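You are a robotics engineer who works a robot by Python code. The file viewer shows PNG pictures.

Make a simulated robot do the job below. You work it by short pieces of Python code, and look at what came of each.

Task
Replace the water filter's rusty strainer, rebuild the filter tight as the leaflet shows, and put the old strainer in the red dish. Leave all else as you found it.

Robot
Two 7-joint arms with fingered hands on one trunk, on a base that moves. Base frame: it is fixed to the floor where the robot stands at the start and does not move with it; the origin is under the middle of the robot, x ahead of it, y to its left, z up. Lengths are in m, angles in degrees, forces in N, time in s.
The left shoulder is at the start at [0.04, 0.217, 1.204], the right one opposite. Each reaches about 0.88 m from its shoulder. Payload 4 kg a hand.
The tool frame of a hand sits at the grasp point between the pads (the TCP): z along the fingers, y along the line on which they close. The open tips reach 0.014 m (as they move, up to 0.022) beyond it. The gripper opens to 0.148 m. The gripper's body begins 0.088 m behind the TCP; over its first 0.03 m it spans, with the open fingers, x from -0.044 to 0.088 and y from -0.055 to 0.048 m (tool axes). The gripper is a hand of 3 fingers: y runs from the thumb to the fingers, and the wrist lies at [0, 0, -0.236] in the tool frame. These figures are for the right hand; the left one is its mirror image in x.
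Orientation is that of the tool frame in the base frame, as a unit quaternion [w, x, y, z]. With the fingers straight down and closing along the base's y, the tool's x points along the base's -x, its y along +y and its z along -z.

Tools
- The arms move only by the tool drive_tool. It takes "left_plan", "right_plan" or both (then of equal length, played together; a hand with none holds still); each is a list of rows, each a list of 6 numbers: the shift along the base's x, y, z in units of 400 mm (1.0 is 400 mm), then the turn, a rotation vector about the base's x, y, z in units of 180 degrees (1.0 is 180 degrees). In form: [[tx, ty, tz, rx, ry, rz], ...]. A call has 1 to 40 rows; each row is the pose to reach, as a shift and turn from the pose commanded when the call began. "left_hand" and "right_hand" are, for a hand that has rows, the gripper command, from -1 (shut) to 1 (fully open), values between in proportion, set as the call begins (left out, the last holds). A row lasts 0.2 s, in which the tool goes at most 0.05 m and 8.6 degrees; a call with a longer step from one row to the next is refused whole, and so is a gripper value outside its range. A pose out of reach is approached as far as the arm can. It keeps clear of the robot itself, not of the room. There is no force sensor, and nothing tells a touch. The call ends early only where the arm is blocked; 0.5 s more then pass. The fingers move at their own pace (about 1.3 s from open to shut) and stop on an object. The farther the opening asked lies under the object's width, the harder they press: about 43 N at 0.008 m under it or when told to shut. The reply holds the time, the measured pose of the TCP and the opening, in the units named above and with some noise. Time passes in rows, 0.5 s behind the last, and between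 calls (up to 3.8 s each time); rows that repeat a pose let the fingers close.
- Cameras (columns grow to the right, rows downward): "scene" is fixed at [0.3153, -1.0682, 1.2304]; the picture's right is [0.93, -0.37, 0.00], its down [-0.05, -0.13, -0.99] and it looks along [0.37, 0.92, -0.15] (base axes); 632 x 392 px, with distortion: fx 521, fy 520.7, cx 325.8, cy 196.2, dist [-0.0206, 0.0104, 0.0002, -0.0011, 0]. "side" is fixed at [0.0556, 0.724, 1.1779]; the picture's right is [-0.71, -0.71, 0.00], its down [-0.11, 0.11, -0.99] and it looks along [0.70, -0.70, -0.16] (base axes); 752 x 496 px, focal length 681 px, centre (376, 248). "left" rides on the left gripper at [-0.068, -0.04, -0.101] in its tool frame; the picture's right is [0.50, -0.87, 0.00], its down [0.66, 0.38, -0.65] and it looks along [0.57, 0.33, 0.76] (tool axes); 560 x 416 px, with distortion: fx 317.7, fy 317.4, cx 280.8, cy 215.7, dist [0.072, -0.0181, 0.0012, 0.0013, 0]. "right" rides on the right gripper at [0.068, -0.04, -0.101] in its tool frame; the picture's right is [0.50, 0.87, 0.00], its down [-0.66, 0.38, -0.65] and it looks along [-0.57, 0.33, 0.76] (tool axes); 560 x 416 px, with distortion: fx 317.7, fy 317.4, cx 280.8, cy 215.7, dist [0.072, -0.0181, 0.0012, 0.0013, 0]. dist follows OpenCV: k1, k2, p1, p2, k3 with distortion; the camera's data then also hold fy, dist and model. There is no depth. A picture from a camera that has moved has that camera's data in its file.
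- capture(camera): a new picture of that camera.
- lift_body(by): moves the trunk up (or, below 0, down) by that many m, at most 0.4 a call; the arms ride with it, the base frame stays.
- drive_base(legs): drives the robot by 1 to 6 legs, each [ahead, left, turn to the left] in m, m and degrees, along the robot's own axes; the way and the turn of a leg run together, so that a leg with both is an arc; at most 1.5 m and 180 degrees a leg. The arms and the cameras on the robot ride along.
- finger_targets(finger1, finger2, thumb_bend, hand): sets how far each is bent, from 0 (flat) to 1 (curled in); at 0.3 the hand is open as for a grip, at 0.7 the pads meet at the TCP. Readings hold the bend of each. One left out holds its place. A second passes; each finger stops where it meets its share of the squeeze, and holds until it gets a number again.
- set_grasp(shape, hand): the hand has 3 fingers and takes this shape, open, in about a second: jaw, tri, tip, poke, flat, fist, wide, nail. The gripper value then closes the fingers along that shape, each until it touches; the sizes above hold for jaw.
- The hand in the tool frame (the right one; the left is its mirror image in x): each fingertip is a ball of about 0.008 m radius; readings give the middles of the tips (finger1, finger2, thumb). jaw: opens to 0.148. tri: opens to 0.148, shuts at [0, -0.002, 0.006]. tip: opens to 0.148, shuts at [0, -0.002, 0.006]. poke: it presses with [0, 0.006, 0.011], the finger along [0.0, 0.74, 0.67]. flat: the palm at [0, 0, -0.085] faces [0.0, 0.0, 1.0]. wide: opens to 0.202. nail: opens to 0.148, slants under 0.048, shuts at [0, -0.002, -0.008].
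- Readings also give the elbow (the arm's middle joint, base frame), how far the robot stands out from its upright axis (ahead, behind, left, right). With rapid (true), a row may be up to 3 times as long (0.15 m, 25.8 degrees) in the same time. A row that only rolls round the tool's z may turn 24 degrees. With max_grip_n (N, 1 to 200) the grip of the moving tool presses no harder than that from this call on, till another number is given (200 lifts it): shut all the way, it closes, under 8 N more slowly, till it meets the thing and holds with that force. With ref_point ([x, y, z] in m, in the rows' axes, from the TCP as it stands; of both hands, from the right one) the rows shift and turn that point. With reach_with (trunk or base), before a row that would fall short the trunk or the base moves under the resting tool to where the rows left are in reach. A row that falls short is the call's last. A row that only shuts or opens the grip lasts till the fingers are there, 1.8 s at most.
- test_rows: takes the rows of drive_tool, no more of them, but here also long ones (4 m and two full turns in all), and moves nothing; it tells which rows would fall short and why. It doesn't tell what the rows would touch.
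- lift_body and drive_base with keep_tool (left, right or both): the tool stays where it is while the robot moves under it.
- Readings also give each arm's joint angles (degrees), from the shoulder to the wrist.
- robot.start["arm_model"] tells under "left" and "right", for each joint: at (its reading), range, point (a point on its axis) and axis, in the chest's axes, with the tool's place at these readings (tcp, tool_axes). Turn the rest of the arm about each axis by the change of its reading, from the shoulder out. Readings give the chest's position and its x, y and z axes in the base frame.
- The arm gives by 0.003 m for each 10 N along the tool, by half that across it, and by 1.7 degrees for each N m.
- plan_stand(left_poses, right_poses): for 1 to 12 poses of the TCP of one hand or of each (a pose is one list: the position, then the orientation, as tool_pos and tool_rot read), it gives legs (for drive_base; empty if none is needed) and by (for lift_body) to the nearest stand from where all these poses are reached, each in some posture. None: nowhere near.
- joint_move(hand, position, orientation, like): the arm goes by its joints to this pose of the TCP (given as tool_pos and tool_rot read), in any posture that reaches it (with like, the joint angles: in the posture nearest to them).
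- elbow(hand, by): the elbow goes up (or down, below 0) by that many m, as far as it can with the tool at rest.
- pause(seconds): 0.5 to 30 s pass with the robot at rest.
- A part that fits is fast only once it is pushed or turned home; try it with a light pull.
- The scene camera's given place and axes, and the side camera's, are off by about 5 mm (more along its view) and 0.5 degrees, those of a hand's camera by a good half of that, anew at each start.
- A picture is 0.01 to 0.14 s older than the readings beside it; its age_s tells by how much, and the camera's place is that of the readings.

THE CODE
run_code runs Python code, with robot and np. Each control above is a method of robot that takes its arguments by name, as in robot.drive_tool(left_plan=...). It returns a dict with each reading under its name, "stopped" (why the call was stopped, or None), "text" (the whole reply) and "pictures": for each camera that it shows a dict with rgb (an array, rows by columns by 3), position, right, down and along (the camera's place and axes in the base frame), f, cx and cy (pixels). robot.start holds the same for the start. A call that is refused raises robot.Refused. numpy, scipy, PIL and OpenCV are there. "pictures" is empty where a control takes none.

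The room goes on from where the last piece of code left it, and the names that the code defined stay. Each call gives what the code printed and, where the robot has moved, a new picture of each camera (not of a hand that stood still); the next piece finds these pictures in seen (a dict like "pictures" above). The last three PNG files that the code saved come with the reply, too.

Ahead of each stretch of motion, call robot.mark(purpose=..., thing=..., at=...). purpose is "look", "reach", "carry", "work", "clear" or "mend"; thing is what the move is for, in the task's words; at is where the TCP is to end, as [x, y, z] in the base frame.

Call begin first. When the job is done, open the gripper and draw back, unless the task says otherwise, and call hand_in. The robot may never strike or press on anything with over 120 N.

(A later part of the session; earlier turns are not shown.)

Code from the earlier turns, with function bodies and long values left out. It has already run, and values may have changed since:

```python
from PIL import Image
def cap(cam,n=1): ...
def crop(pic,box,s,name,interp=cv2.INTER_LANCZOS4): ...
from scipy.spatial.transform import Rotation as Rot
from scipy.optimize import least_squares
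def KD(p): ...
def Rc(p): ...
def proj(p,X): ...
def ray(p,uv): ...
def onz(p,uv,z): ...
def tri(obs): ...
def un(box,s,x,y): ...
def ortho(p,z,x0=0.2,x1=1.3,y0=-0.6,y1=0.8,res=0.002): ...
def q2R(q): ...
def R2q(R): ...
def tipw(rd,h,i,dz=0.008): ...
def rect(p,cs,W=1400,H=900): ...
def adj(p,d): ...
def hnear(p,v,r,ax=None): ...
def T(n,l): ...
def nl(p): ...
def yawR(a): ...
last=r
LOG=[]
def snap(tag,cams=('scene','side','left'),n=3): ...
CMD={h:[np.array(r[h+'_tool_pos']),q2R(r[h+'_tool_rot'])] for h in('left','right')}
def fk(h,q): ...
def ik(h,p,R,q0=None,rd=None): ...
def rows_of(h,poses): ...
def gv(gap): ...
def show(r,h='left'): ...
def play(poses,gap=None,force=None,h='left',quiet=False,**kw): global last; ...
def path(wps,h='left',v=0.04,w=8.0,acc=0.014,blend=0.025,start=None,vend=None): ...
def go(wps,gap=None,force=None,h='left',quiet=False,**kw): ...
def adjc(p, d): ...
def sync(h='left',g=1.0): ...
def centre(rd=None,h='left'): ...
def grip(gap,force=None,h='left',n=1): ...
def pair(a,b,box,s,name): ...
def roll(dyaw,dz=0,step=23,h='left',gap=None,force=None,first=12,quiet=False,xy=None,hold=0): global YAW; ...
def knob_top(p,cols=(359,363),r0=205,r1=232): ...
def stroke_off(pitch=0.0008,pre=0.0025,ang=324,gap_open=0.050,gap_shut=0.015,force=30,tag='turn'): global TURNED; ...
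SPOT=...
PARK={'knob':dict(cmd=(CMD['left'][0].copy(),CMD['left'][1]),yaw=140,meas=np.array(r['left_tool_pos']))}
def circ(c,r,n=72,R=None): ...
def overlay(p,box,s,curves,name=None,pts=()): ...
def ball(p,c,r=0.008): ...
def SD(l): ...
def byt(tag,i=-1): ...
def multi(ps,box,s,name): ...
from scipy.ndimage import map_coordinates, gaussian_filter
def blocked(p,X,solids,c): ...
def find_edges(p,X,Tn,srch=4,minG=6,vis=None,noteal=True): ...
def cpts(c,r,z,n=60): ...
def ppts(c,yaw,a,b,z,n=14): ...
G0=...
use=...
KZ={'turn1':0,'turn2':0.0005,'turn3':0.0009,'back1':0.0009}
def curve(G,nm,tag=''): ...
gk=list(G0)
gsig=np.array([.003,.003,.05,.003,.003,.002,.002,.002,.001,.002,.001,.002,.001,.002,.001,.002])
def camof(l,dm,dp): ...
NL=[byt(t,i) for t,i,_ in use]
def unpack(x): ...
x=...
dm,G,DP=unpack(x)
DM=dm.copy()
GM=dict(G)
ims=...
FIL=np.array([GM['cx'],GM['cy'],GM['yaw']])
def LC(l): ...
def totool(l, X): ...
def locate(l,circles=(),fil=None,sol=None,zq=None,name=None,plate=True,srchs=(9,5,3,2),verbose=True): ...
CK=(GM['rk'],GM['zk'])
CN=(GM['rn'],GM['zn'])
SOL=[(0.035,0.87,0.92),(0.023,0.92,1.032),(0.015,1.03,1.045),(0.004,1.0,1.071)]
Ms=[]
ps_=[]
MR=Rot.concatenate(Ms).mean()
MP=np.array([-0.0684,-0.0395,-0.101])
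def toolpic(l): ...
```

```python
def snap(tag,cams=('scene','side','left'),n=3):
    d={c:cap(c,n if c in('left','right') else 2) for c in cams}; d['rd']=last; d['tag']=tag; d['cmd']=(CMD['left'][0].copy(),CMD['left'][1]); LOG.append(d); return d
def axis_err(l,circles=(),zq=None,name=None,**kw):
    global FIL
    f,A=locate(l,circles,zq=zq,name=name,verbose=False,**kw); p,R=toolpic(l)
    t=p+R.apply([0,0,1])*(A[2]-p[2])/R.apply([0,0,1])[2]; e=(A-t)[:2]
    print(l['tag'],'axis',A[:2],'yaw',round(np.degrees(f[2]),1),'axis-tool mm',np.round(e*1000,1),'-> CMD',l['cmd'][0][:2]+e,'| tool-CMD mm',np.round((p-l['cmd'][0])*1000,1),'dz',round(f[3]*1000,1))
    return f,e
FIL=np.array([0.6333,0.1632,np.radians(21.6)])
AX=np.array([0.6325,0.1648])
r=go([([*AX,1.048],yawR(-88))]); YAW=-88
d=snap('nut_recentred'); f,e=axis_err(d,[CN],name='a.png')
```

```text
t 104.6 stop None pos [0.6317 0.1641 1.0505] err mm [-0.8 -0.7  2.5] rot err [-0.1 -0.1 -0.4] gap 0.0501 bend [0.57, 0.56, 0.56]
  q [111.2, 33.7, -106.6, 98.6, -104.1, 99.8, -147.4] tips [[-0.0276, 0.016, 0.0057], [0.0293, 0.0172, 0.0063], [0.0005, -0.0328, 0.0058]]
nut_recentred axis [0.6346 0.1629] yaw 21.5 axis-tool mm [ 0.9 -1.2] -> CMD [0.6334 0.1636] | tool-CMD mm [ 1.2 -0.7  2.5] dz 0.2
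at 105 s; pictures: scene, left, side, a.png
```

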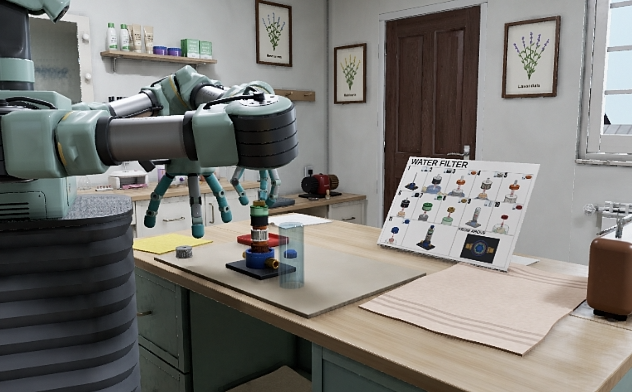

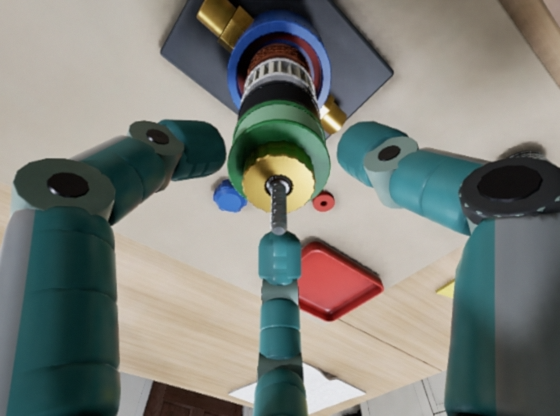

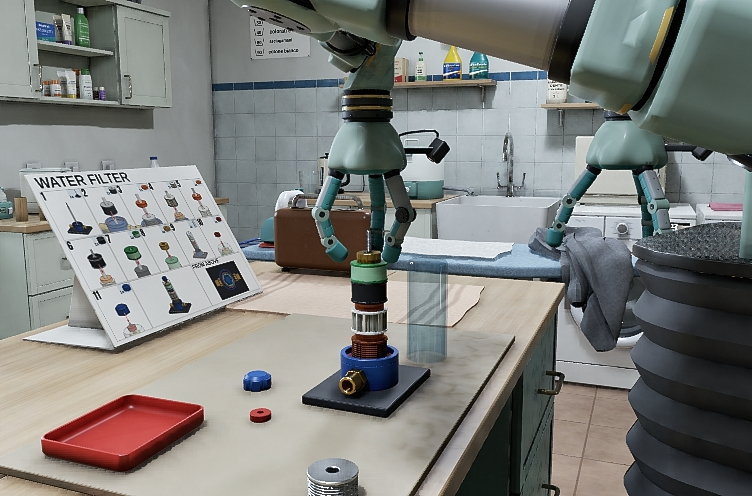

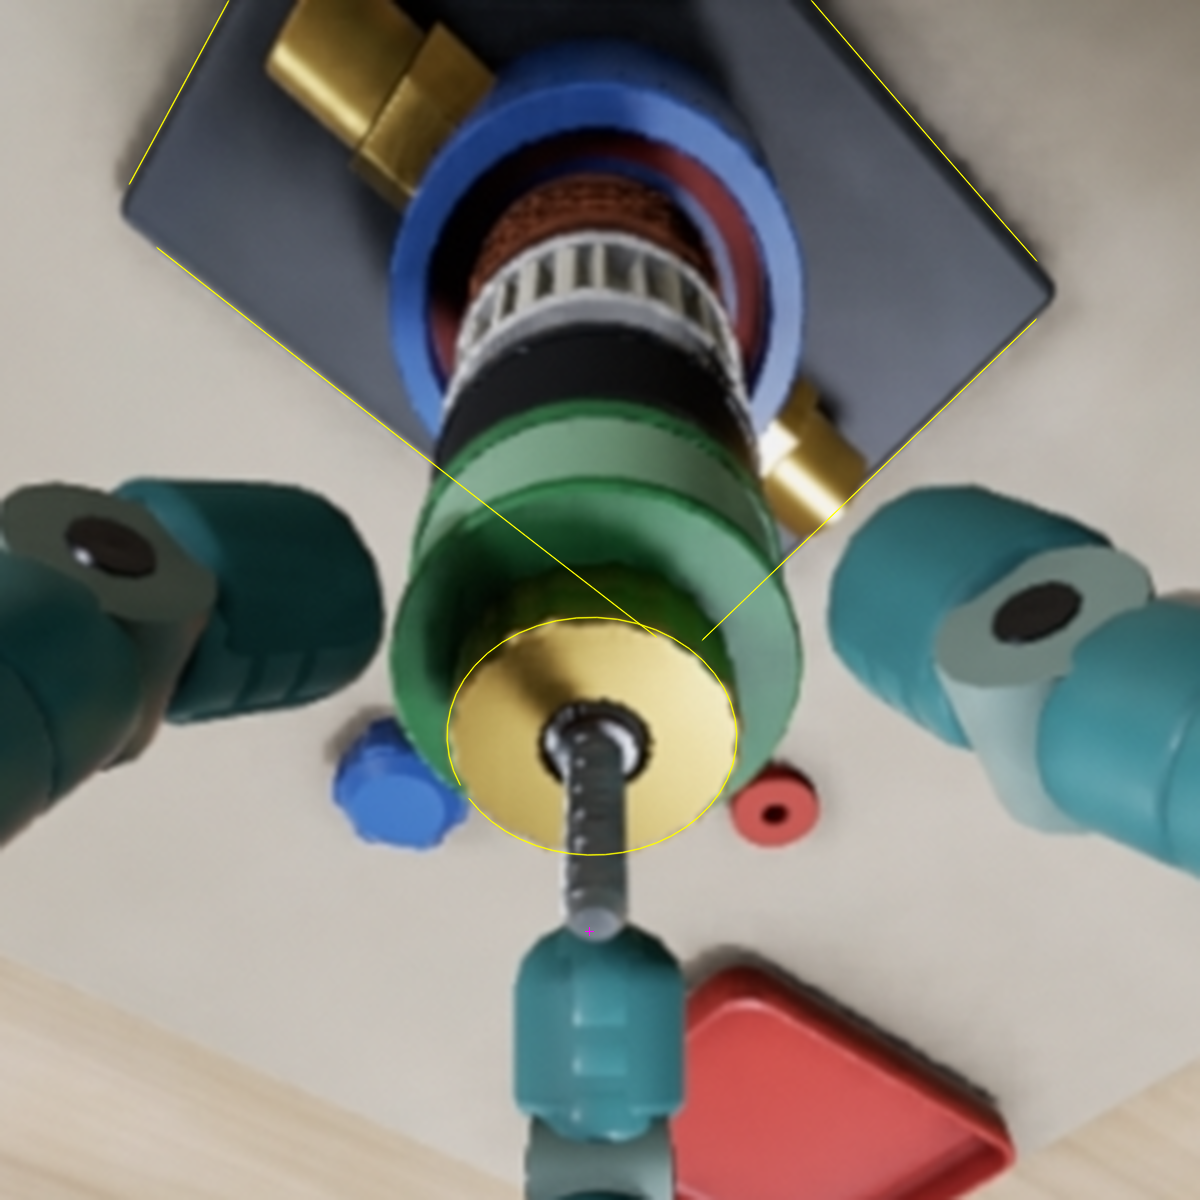

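```python
AX=np.array([0.6330,0.1642]); FIL=np.array([0.634,0.163,np.radians(21.5)])
robot.mark(purpose="work",thing="brass nut",at=[*AX,1.052])
r=play([(np.r_[AX,1.0472],yawR(-88))]*2,gap=0.014,force=16); centre()
d=snap('grip_nut2')
r=roll(60,0.0003,first=8); centre()
d=snap('nut3')
multi([l['side'] for l in LOG[-2:]],(340,235,400,295),10,'a.png'); multi([l['left'] for l in LOG[-2:]],(220,110,340,250),6,'b.png')
```

```text
t 105.6 stop None pos [0.6335 0.164  1.0483] err mm [ 0.5 -0.2  1.1] rot err [-0.2  0.1 -0.2] gap 0.0237 bend [0.64, 0.64, 0.64]
  q [111.0, 33.5, -106.6, 98.3, -104.1, 99.7, -147.3] tips [[-0.0169, 0.0102, 0.0065], [0.0169, 0.0101, 0.0054], [-0.0002, -0.0195, 0.0065]]
  centre tool mm [-0.   0.1  6.1] R mm 11.6 world [0.6336 0.1639 1.0422]
t 107.2 stop None pos [0.633  0.1641 1.0484] err mm [ 0.  -0.1  0.9] rot err [0.1 0.2 0.2] gap 0.0234 bend [0.64, 0.64, 0.64]
  q [107.8, 34.1, -101.5, 98.1, -108.7, 105.0, -88.5] tips [[-0.0159, 0.0104, 0.0062], [0.0167, 0.0083, 0.0053], [-0.0002, -0.0195, 0.0065]]
  centre tool mm [-0.2 -0.4  6. ] R mm 11.1 world [0.633  0.1636 1.0424]
at 107 s; pictures: scene, left, side, a.png, b.png
```

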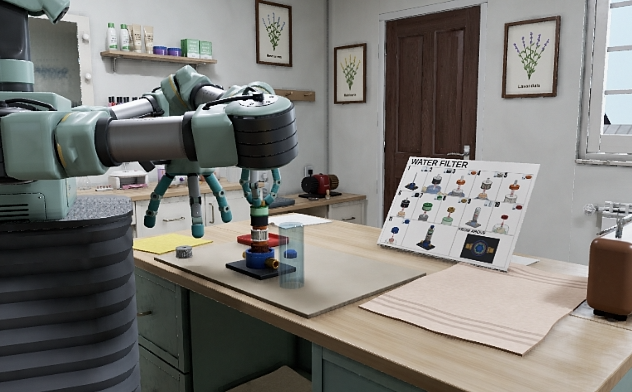

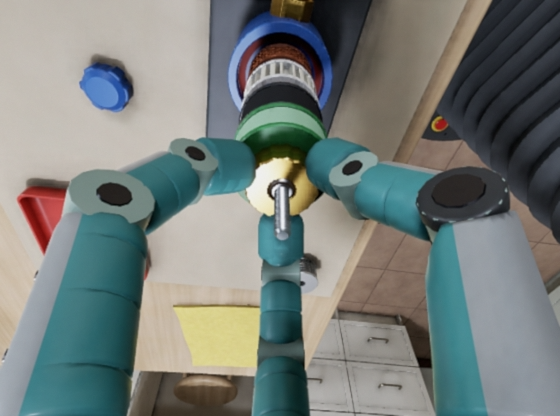

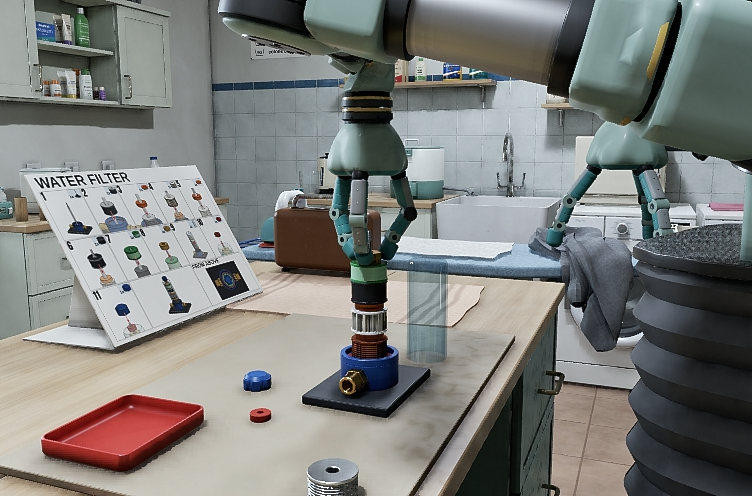

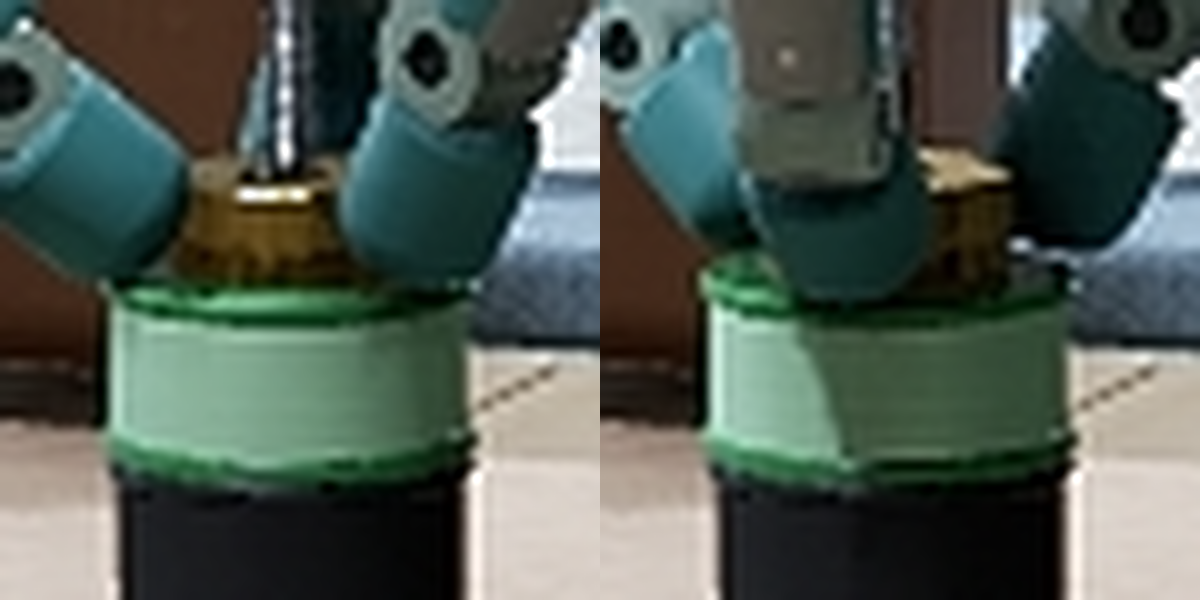

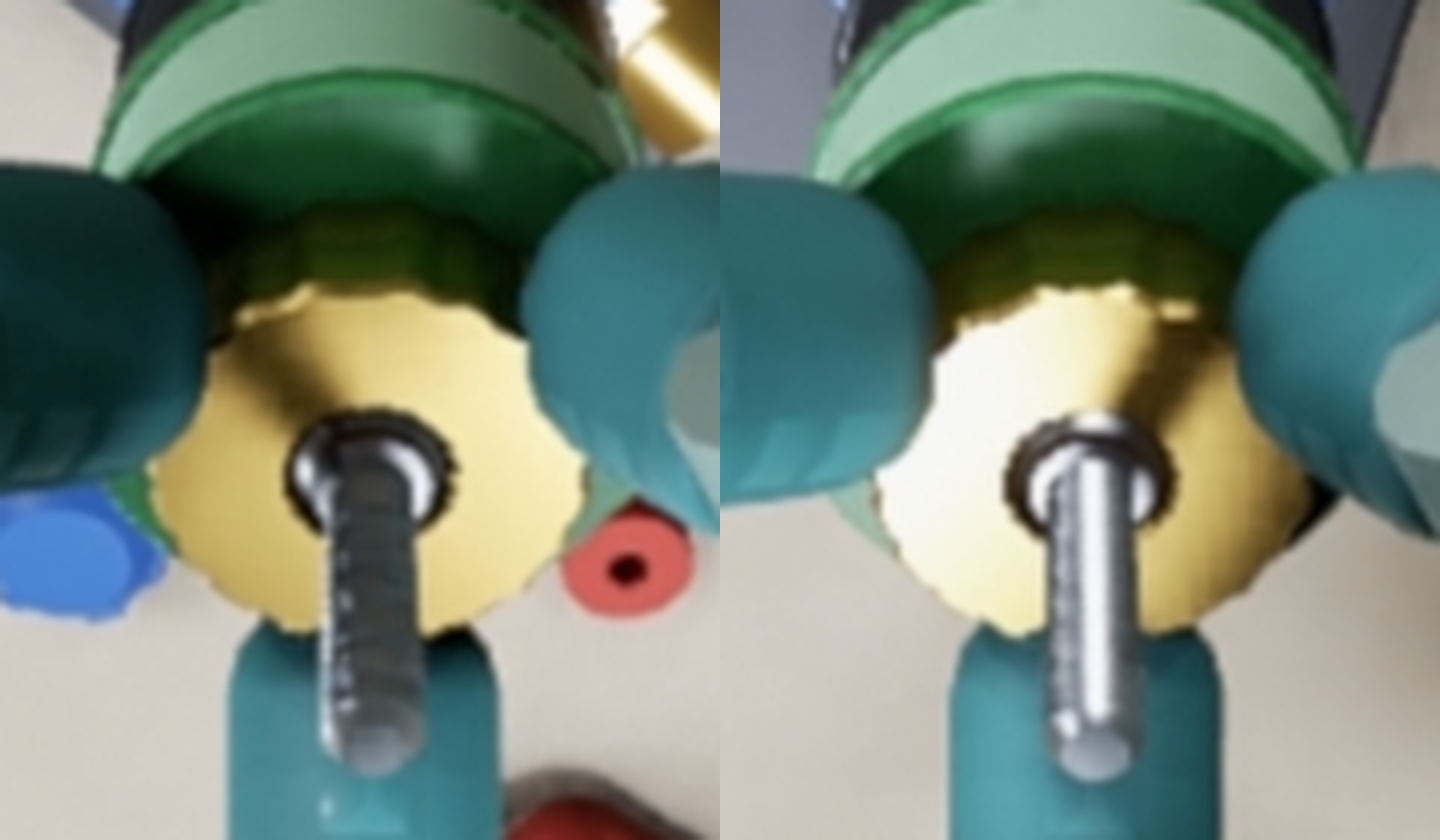

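```python
r=roll(264,0.0022); centre(); NT=60+264+60
d=snap('nut4')
def nut_top(p,cols=(376,380),r0=238,r1=262):
    im=p['rgb'].astype(float); b=(im[r0:r1,cols[0]:cols[1],1]-im[r0:r1,cols[0]:cols[1],2]).mean(1); return np.round(b)
multi([byt('nut_recentred')['side'],d['side']],(340,225,400,285),12,'a.png'); multi([l['left'] for l in LOG[-2:]],(220,110,340,250),6,'b.png')
```

```text
t 110.3 stop None pos [0.6325 0.1628 1.05  ] err mm [-0.5 -1.4  0.3] rot err [-0.2  0.   0.1] gap 0.0227 bend [0.64, 0.65, 0.64]
  q [87.3, 33.1, -70.6, 98.6, -142.1, 137.8, 159.0] tips [[-0.017, 0.01, 0.0063], [0.0163, 0.0103, 0.0049], [-0.0002, -0.0195, 0.0065]]
  centre tool mm [-0.3  0.   5.9] R mm 11.5 world [0.6324 0.1626 1.0441]
at 110 s; pictures: scene, left, side, a.png, b.png
```

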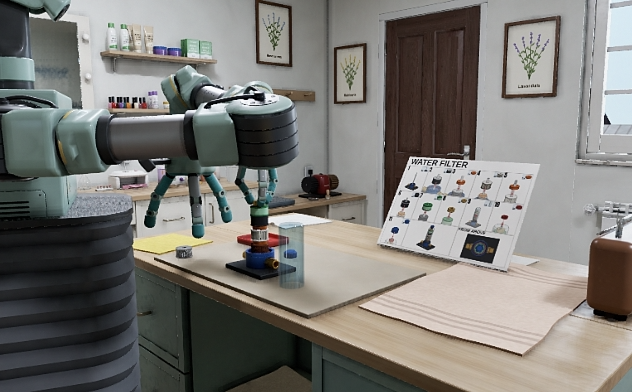

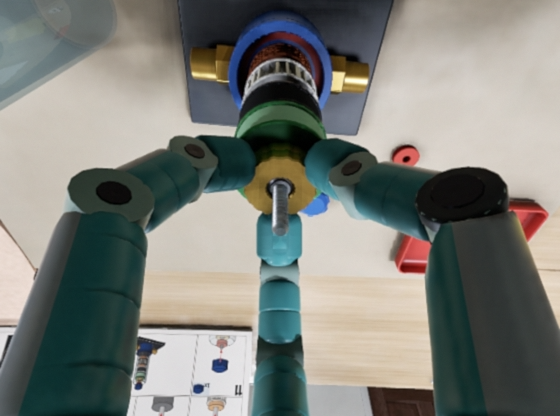

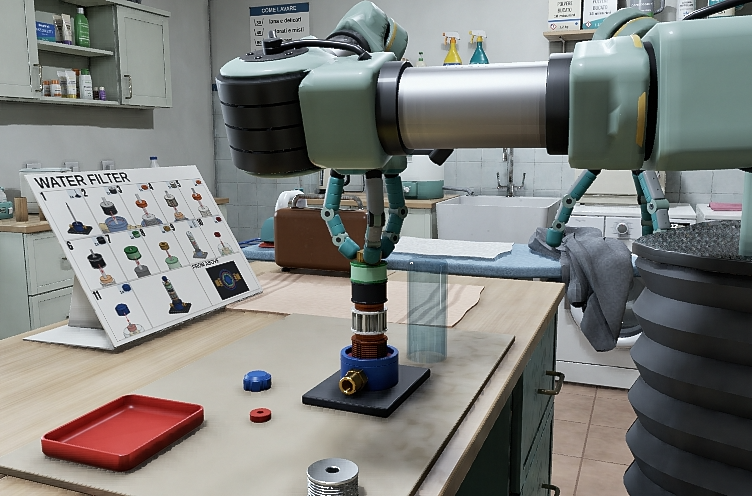

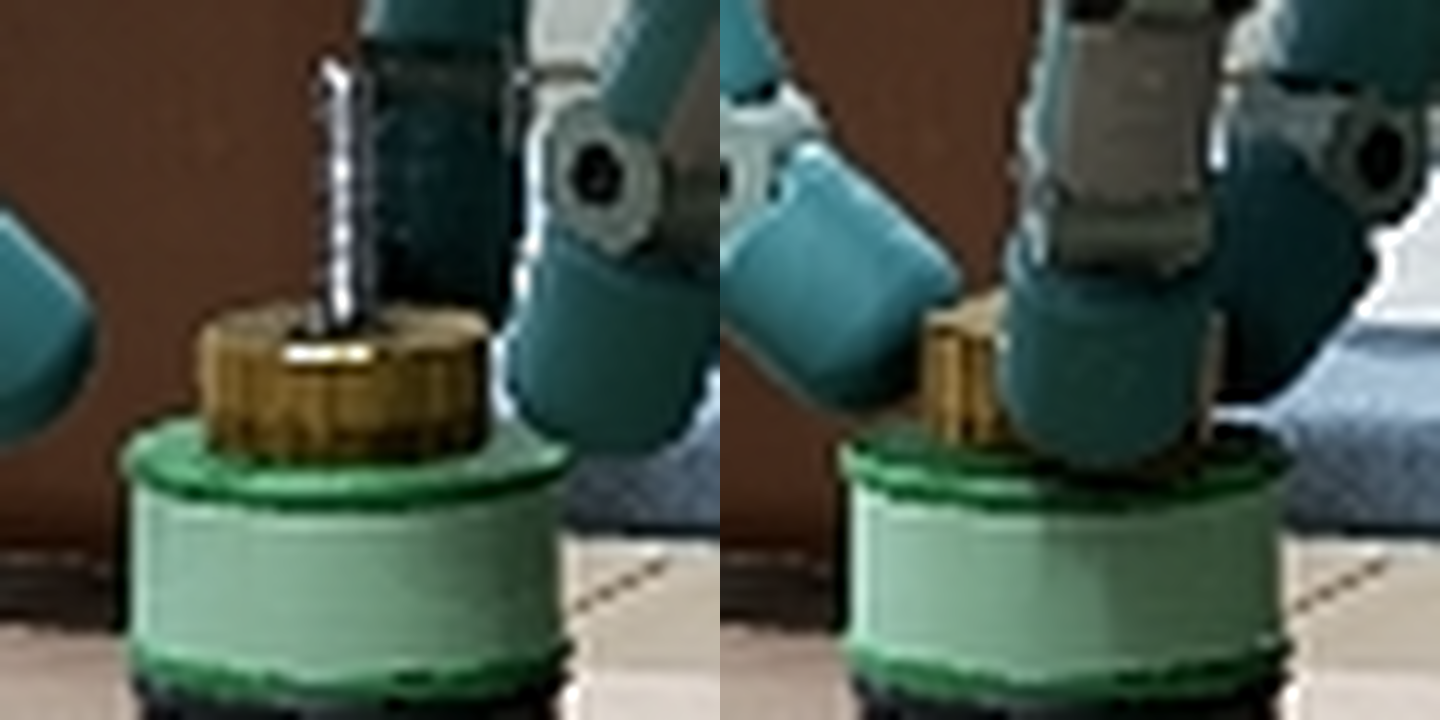

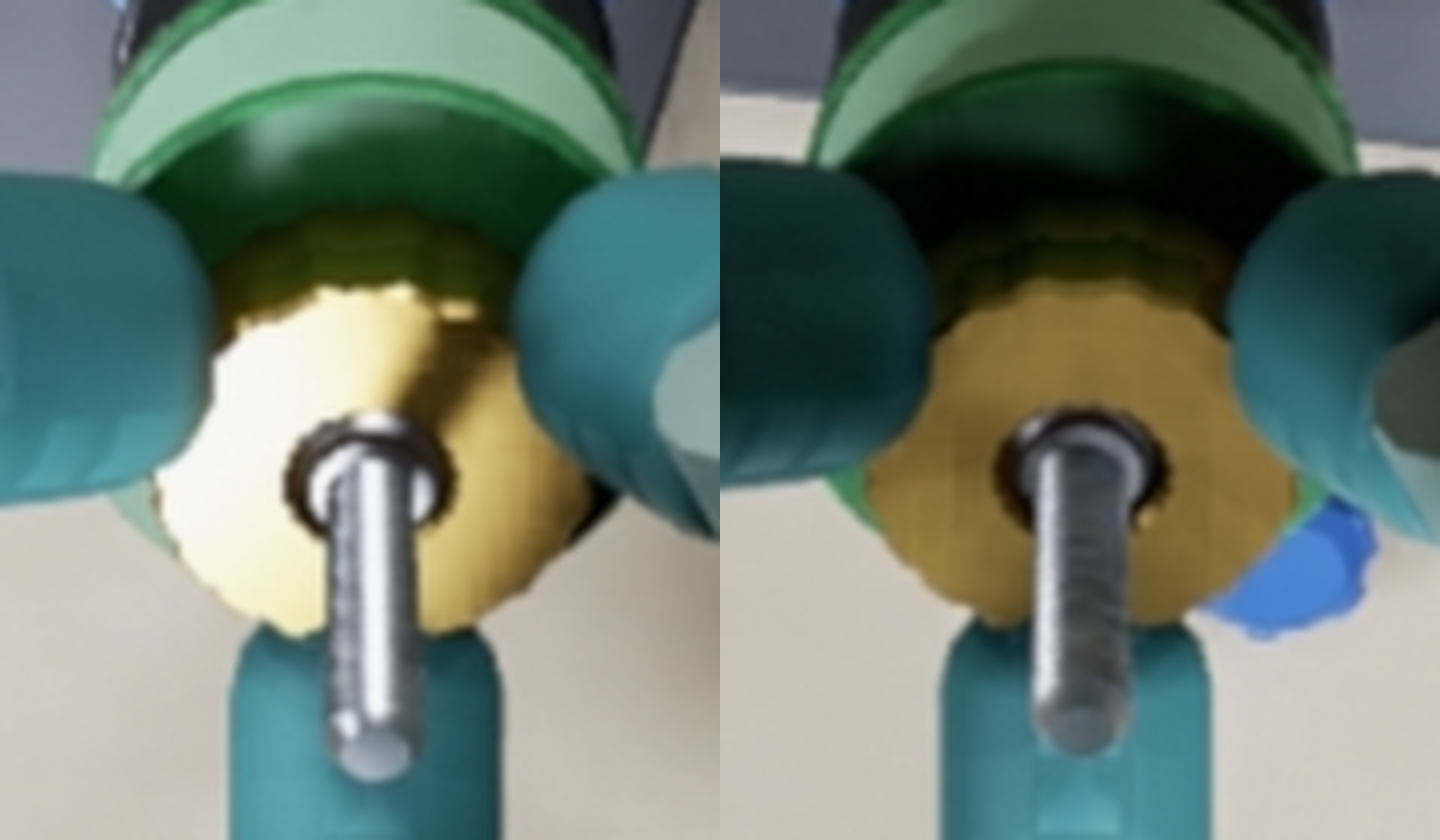

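```python
def nut_top(p,cols=(361,363),r0=234,r1=262):
    im=p['rgb'].astype(float)[r0:r1,cols[0]:cols[1]].mean(1); b=im[:,1]-im[:,2]
    k=np.argmax((b>28)&(im[:,0]>im[:,2])); return round(r0+k-1+(28-b[k-1])/(b[k]-b[k-1]+1e-9),2)
print([(l['tag'],nut_top(l['side'])) for l in LOG[-5:]])
TURNED=NT
PRE=0.0012
roll(-324,-PRE,gap=0.042,hold=1,quiet=True); snap('back')
r=roll(324,0.002+0.00135,gap=0.014,force=16,hold=1); centre(); TURNED+=324; d=snap('nut5')
print(TURNED,nut_top(LOG[-2]['side']),nut_top(d['side']))
multi([l['side'] for l in LOG[-2:]],(340,225,400,285),12,'a.png'); multi([l['left'] for l in LOG[-2:]],(220,110,340,250),6,'b.png')
```

```text
[('nut_open', np.float64(235.92)), ('nut_recentred', np.float64(252.08)), ('grip_nut2', np.float64(252.22)), ('nut3', np.float64(239.57)), ('nut4', np.float64(250.33))]
t 119.4 stop None pos [0.6329 0.1638 1.0513] err mm [-0.1 -0.4 -0.5] rot err [-0.2 -0.1  0.2] gap 0.0274 bend [0.64, 0.65, 0.63]
  q [89.1, 33.4, -72.1, 98.6, -139.6, 136.1, 160.5] tips [[-0.0176, 0.0104, 0.0052], [0.0153, 0.0085, 0.0045], [0.0, -0.02, 0.0052]]
  centre tool mm [-1.7 -0.7  5. ] R mm 11.4 world [0.6314 0.1627 1.0463]
708 250.75 248.64
at 119 s; pictures: scene, left, side, a.png, b.png
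```

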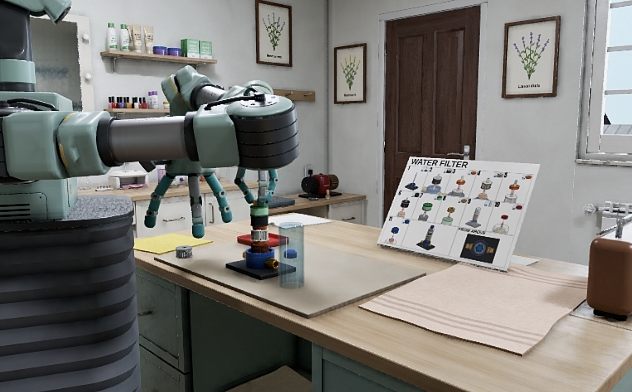

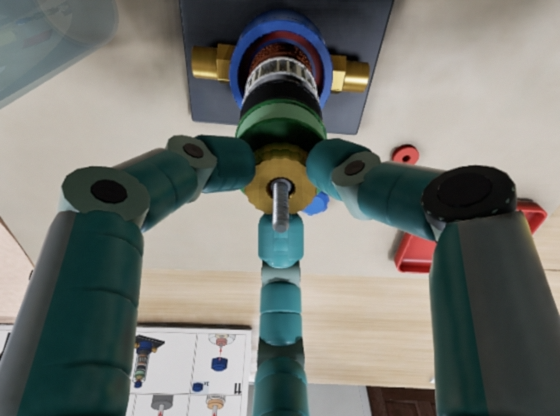

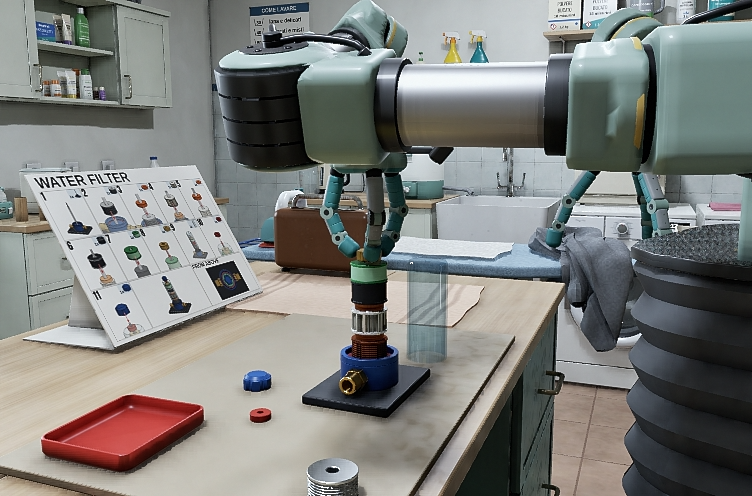

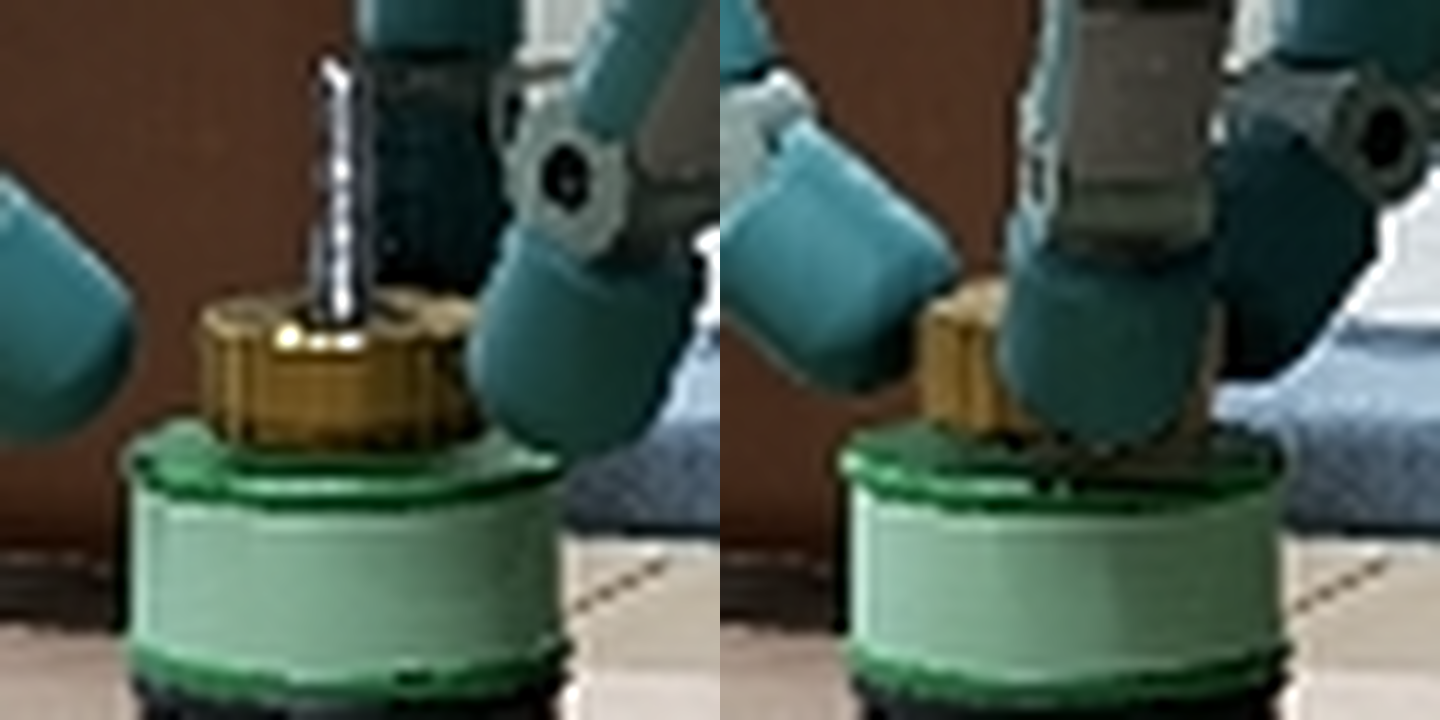

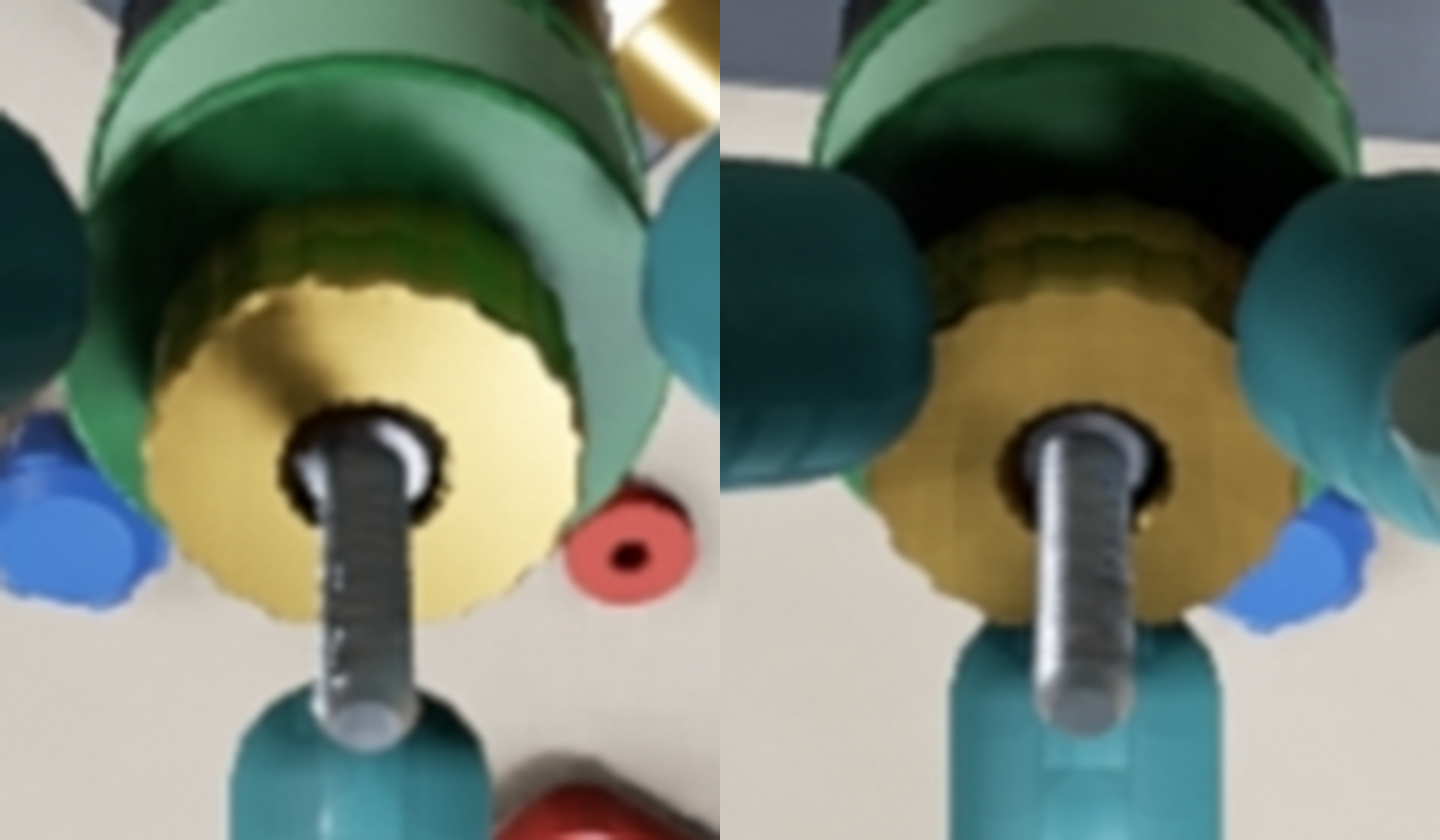

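```python
prev=nut_top(d['side'])
for k_ in range(3):
    roll(-324,-0.0026 if k_<2 else -0.002,gap=0.042,hold=1,quiet=True); snap('back')
    r=roll(324,0.002+0.00135,gap=0.014,force=16,hold=1); c,w=centre(); TURNED+=324; d=snap('nutS')
    b=nut_top(d['side']); ez=toolpic(d)[0][2]-CMD['left'][0][2]; print(TURNED,prev,b,ez)
    if prev-b>1.9 or ez>0.0008 or last['stopped'] or np.abs(c[:2]).max()>0.003: break
    prev=b
multi([l['side'] for l in LOG[-2:]],(340,225,400,285),12,'a.png'); multi([l['left'] for l in LOG[-2:]],(220,110,340,250),6,'b.png')
```

```text
t 128.4 stop None pos [0.6332 0.163  1.0507] err mm [ 0.2 -1.2 -1.9] rot err [-0.2  0.1 -0.1] gap 0.0285 bend [0.64, 0.65, 0.62]
  q [89.6, 33.5, -73.1, 98.5, -138.3, 135.0, 160.9] tips [[-0.0183, 0.0096, 0.0046], [0.0163, 0.0086, 0.0051], [-0.0009, -0.0201, 0.0048]]
  centre tool mm [-1.3 -0.4  4.8] R mm 11.7 world [0.6322 0.1621 1.0459]
1032 248.64 247.53 -0.0018859036644756078
t 137.4 stop None pos [0.6331 0.1631 1.0511] err mm [ 0.1 -1.1 -2.2] rot err [-0.3 -0.2  0.2] gap 0.0269 bend [0.64, 0.65, 0.62]
  q [90.0, 33.8, -73.7, 98.7, -137.3, 133.9, 162.0] tips [[-0.0179, 0.0101, 0.0059], [0.0158, 0.0099, 0.0048], [-0.0002, -0.0204, 0.0052]]
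  centre tool mm [-1.1 -0.5  5.3] R mm 11.9 world [0.632  0.1624 1.0458]
1356 247.53 246.29 -0.0013795594375176634
t 146.7 stop None pos [0.6338 0.1631 1.0549] err mm [ 0.8 -1.1  0.2] rot err [-0.2 -0.1  0.2] gap 0.0292 bend [0.64, 0.65, 0.62]
  q [91.0, 33.7, -74.0, 98.3, -136.8, 134.2, 161.7] tips [[-0.0172, 0.0098, 0.0054], [0.0161, 0.0089, 0.0047], [0.0001, -0.0208, 0.0043]]
  centre tool mm [-0.8 -1.1  4.8] R mm 11.7 world [0.6324 0.163  1.0501]
1680 246.29 242.21 0.0004712208293620179
at 147 s; pictures: scene, left, side, a.png, b.png
```

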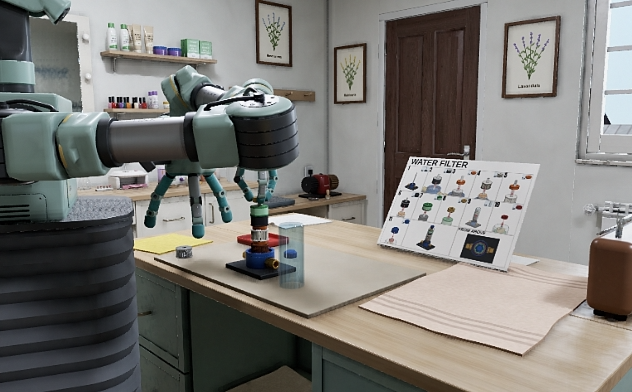

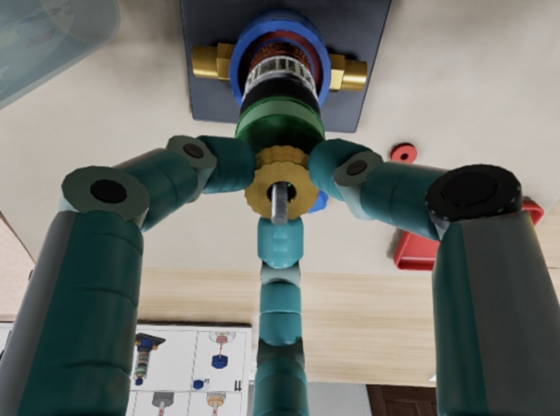

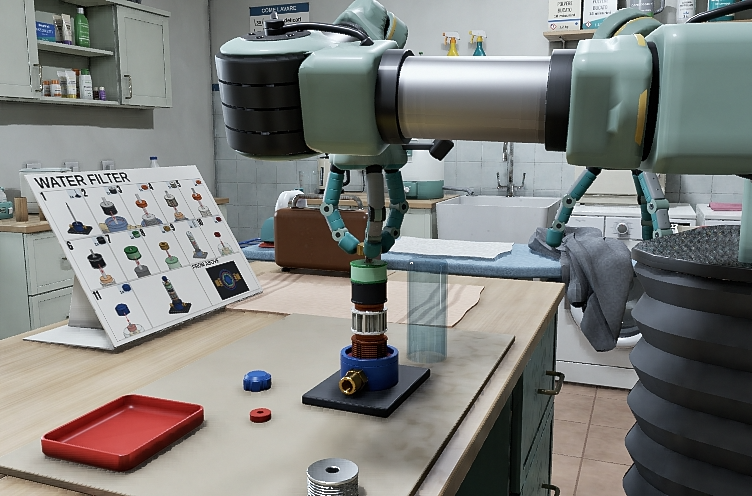

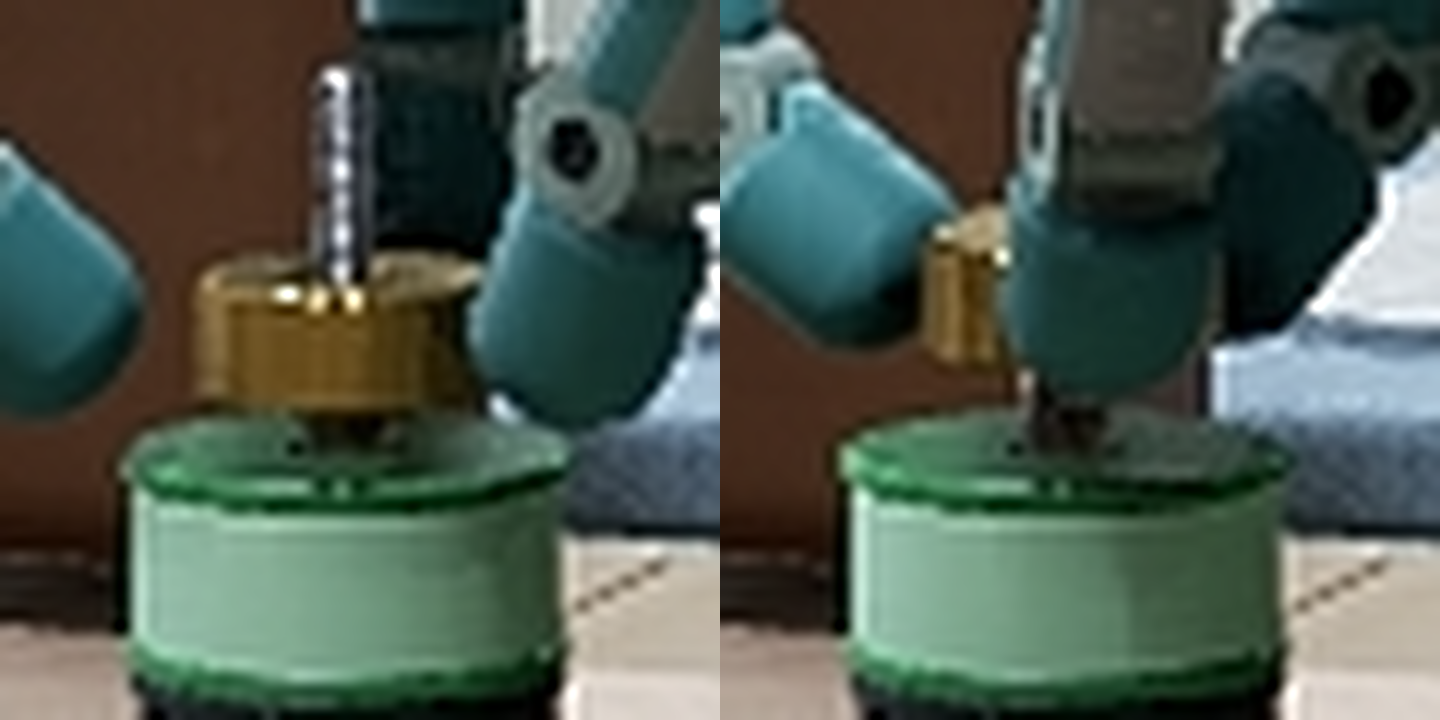

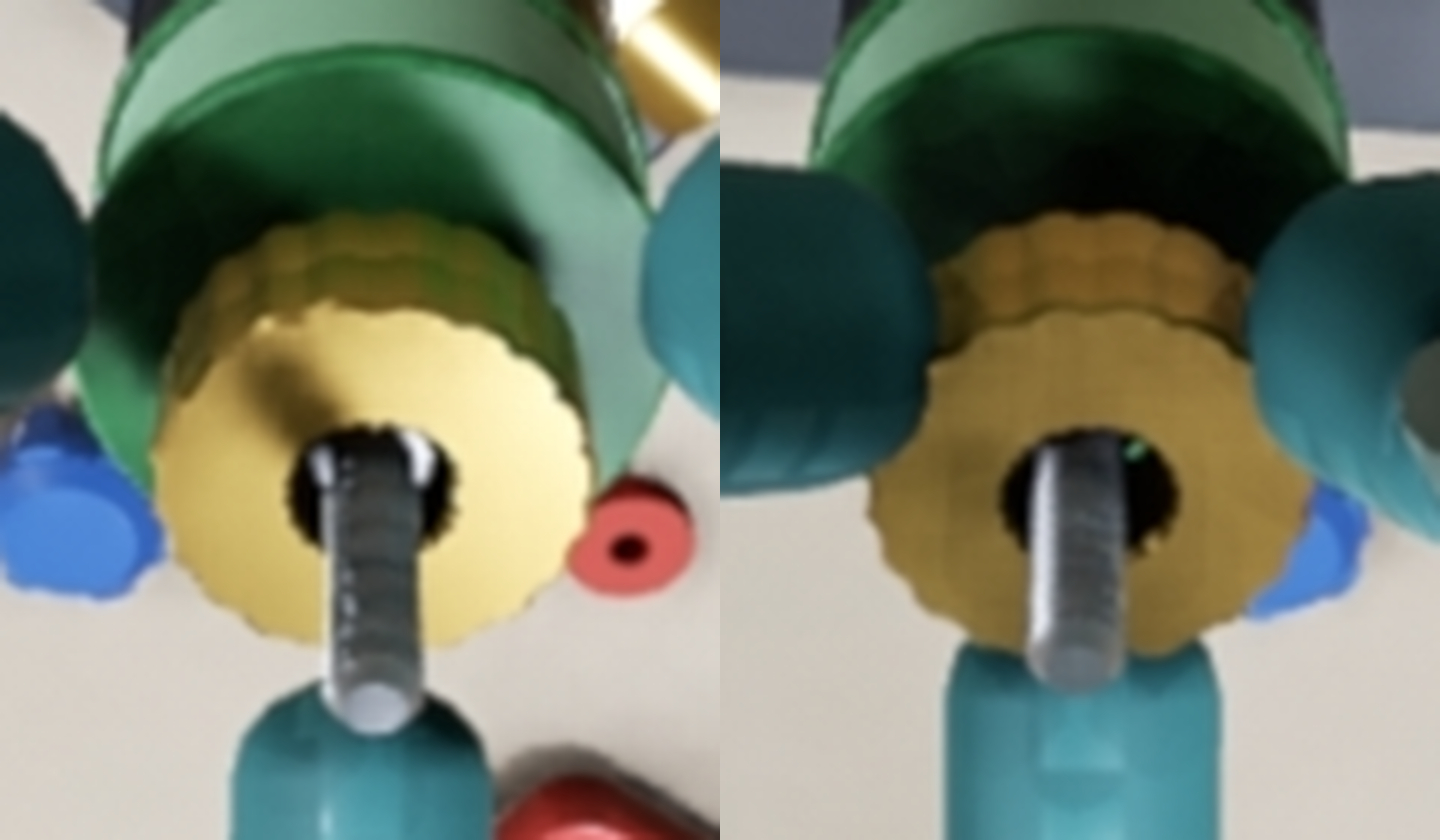

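```python
SPOT['nut']=T(0.645,0.05); k=SPOT['nut']
robot.mark(purpose="carry",thing="brass nut",at=[*k,0.884])
r=go([([*AX,1.125],yawR(236)),([*k,1.10],yawR(190)),([*k,0.8832],yawR(170))],blend=0.03,vend=0.008,acc=0.010); YAW=170
d=snap('nut_down')
robot.mark(purpose="clear",thing="brass nut",at=[*k,0.884])
r=grip(0.044)
def park(nm,yaw):
    d=snap(nm+'_released'); PARK[nm]=dict(cmd=(CMD['left'][0].copy(),CMD['left'][1]),yaw=yaw,meas=np.array(last['left_tool_pos']),pic=d); return d
d=park('nut',170)
multi([l['left'] for l in LOG[-2:]],(210,110,350,250),5,'b.png')
```

```text
t 151.4 stop None pos [0.576  0.2931 0.8827] err mm [ 0.3 -1.9 -0.5] rot err [-0.1  0.1  0. ] gap 0.0296 bend [0.64, 0.65, 0.62]
  q [76.3, 56.2, -86.4, 111.1, -132.2, 103.1, 103.0] tips [[-0.0173, 0.009, 0.0046], [0.0161, 0.0089, 0.0047], [0.0001, -0.0208, 0.0043]]
t 153.0 stop None pos [0.577  0.2933 0.8836] err mm [ 1.3 -1.7  0.4] rot err [-0.1  0.2  0. ] gap 0.0403 bend [0.65, 0.67, 0.59]
  q [76.2, 56.2, -86.4, 111.0, -132.2, 103.0, 103.0] tips [[-0.017, 0.0094, 0.0013], [0.0149, 0.0081, 0.0027], [-0.0005, -0.024, 0.0029]]
at 153 s; pictures: scene, left, side, b.png
```

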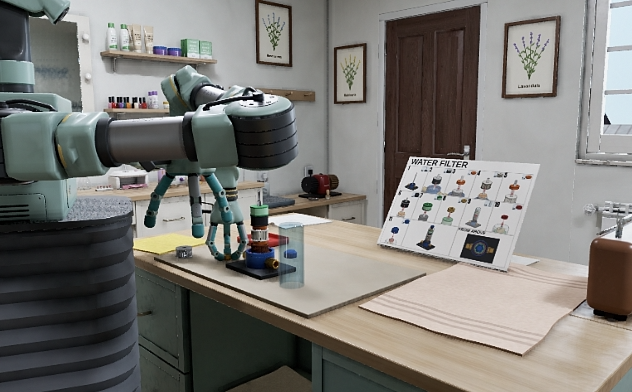

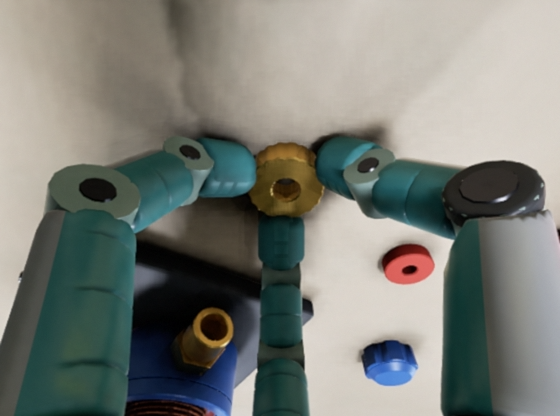

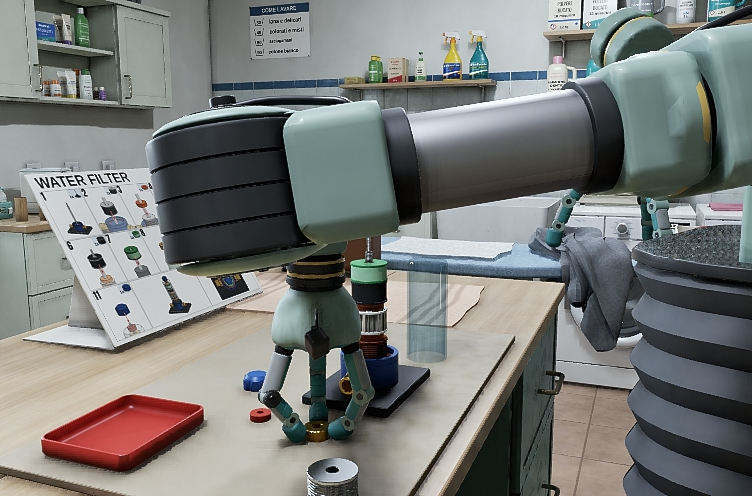

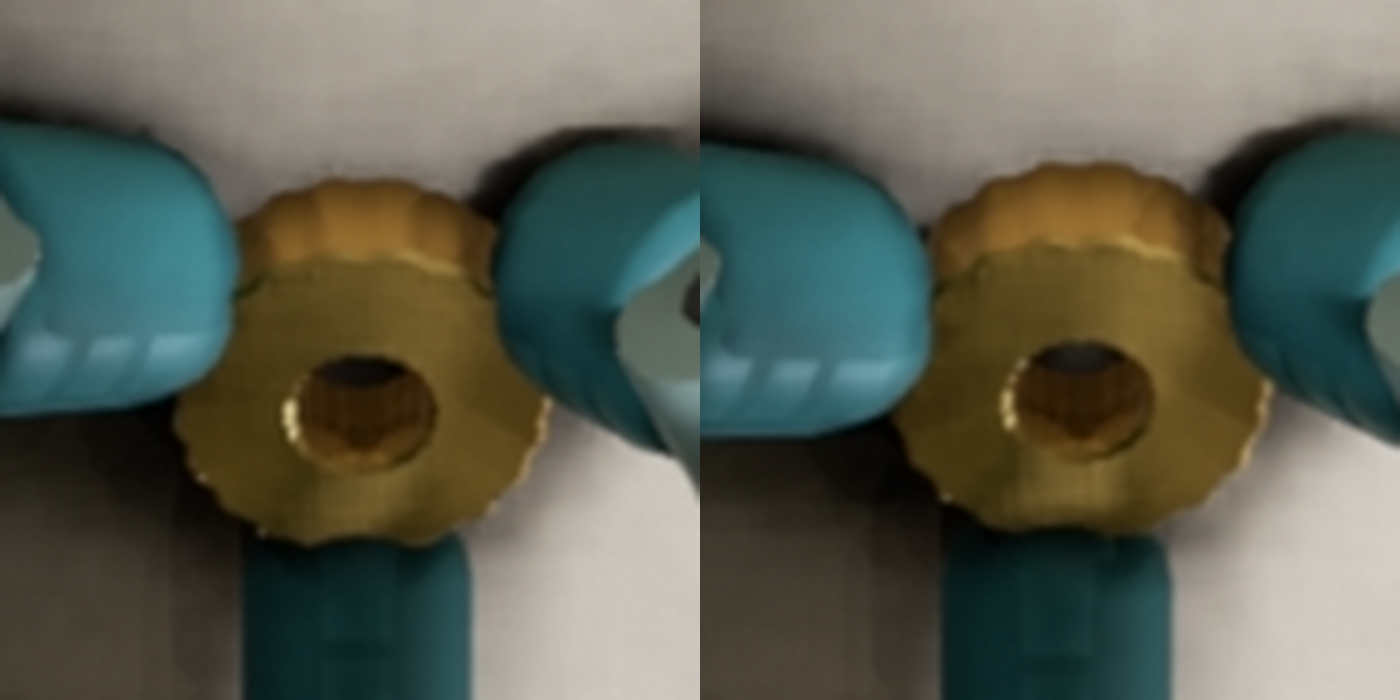

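```python
r=go([([*k,0.890],yawR(170))],v=0.003,acc=0.003)
d=park('nut',170); multi([l['left'] for l in LOG[-2:]],(210,110,350,250),5,'b.png')
assert np.linalg.norm(np.array(r['left_fingertips'])[:,:2],axis=1).min()>0.026
robot.mark(purpose="reach",thing="green cartridge",at=[*AX,1.029])
r=go([([*k,1.115],yawR(130)),([*AX,1.12],yawR(95)),([*AX,1.028],yawR(75))],gap=0.066,blend=0.035,vend=0.008); YAW=75
d=snap('at_green')
SOL=[(0.035,0.87,0.92),(0.023,0.92,1.032),(0.005,1.0,1.071)]
f,e=axis_err(d,[(GM['rg'],GM['zg'],[(0.005,1.03,1.071)])],name='a.png')
overlay(SD(d),(325,215,420,310),9,[],'c.png');
```

```text
t 154.2 stop None pos [0.5759 0.2933 0.8901] err mm [ 0.2 -1.7  0.1] rot err [-0.1  0.1  0. ] gap 0.0449 bend [0.58, 0.58, 0.58]
  q [77.1, 56.5, -86.2, 111.4, -131.8, 104.0, 102.5] tips [[-0.0267, 0.0154, 0.0052], [0.0273, 0.0144, 0.0054], [0.0001, -0.0299, 0.0063]]
t 158.7 stop None pos [0.6331 0.164  1.029 ] err mm [ 0.1 -0.2  1. ] rot err [-0.   0.3  0.2] gap 0.0655 bend [0.52, 0.52, 0.52]
  q [100.7, 34.9, -93.8, 98.9, -116.9, 111.0, 13.1] tips [[-0.0354, 0.021, 0.006], [0.0349, 0.0201, 0.0058], [0.0003, -0.0406, 0.0063]]
at_green axis [0.6332 0.1622] yaw 21.6 axis-tool mm [-0.4 -0.7] -> CMD [0.6326 0.1635] | tool-CMD mm [ 0.5 -1.3  0. ] dz -2.3
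at 159 s; pictures: scene, left, side, b.png, a.png, c.png
```

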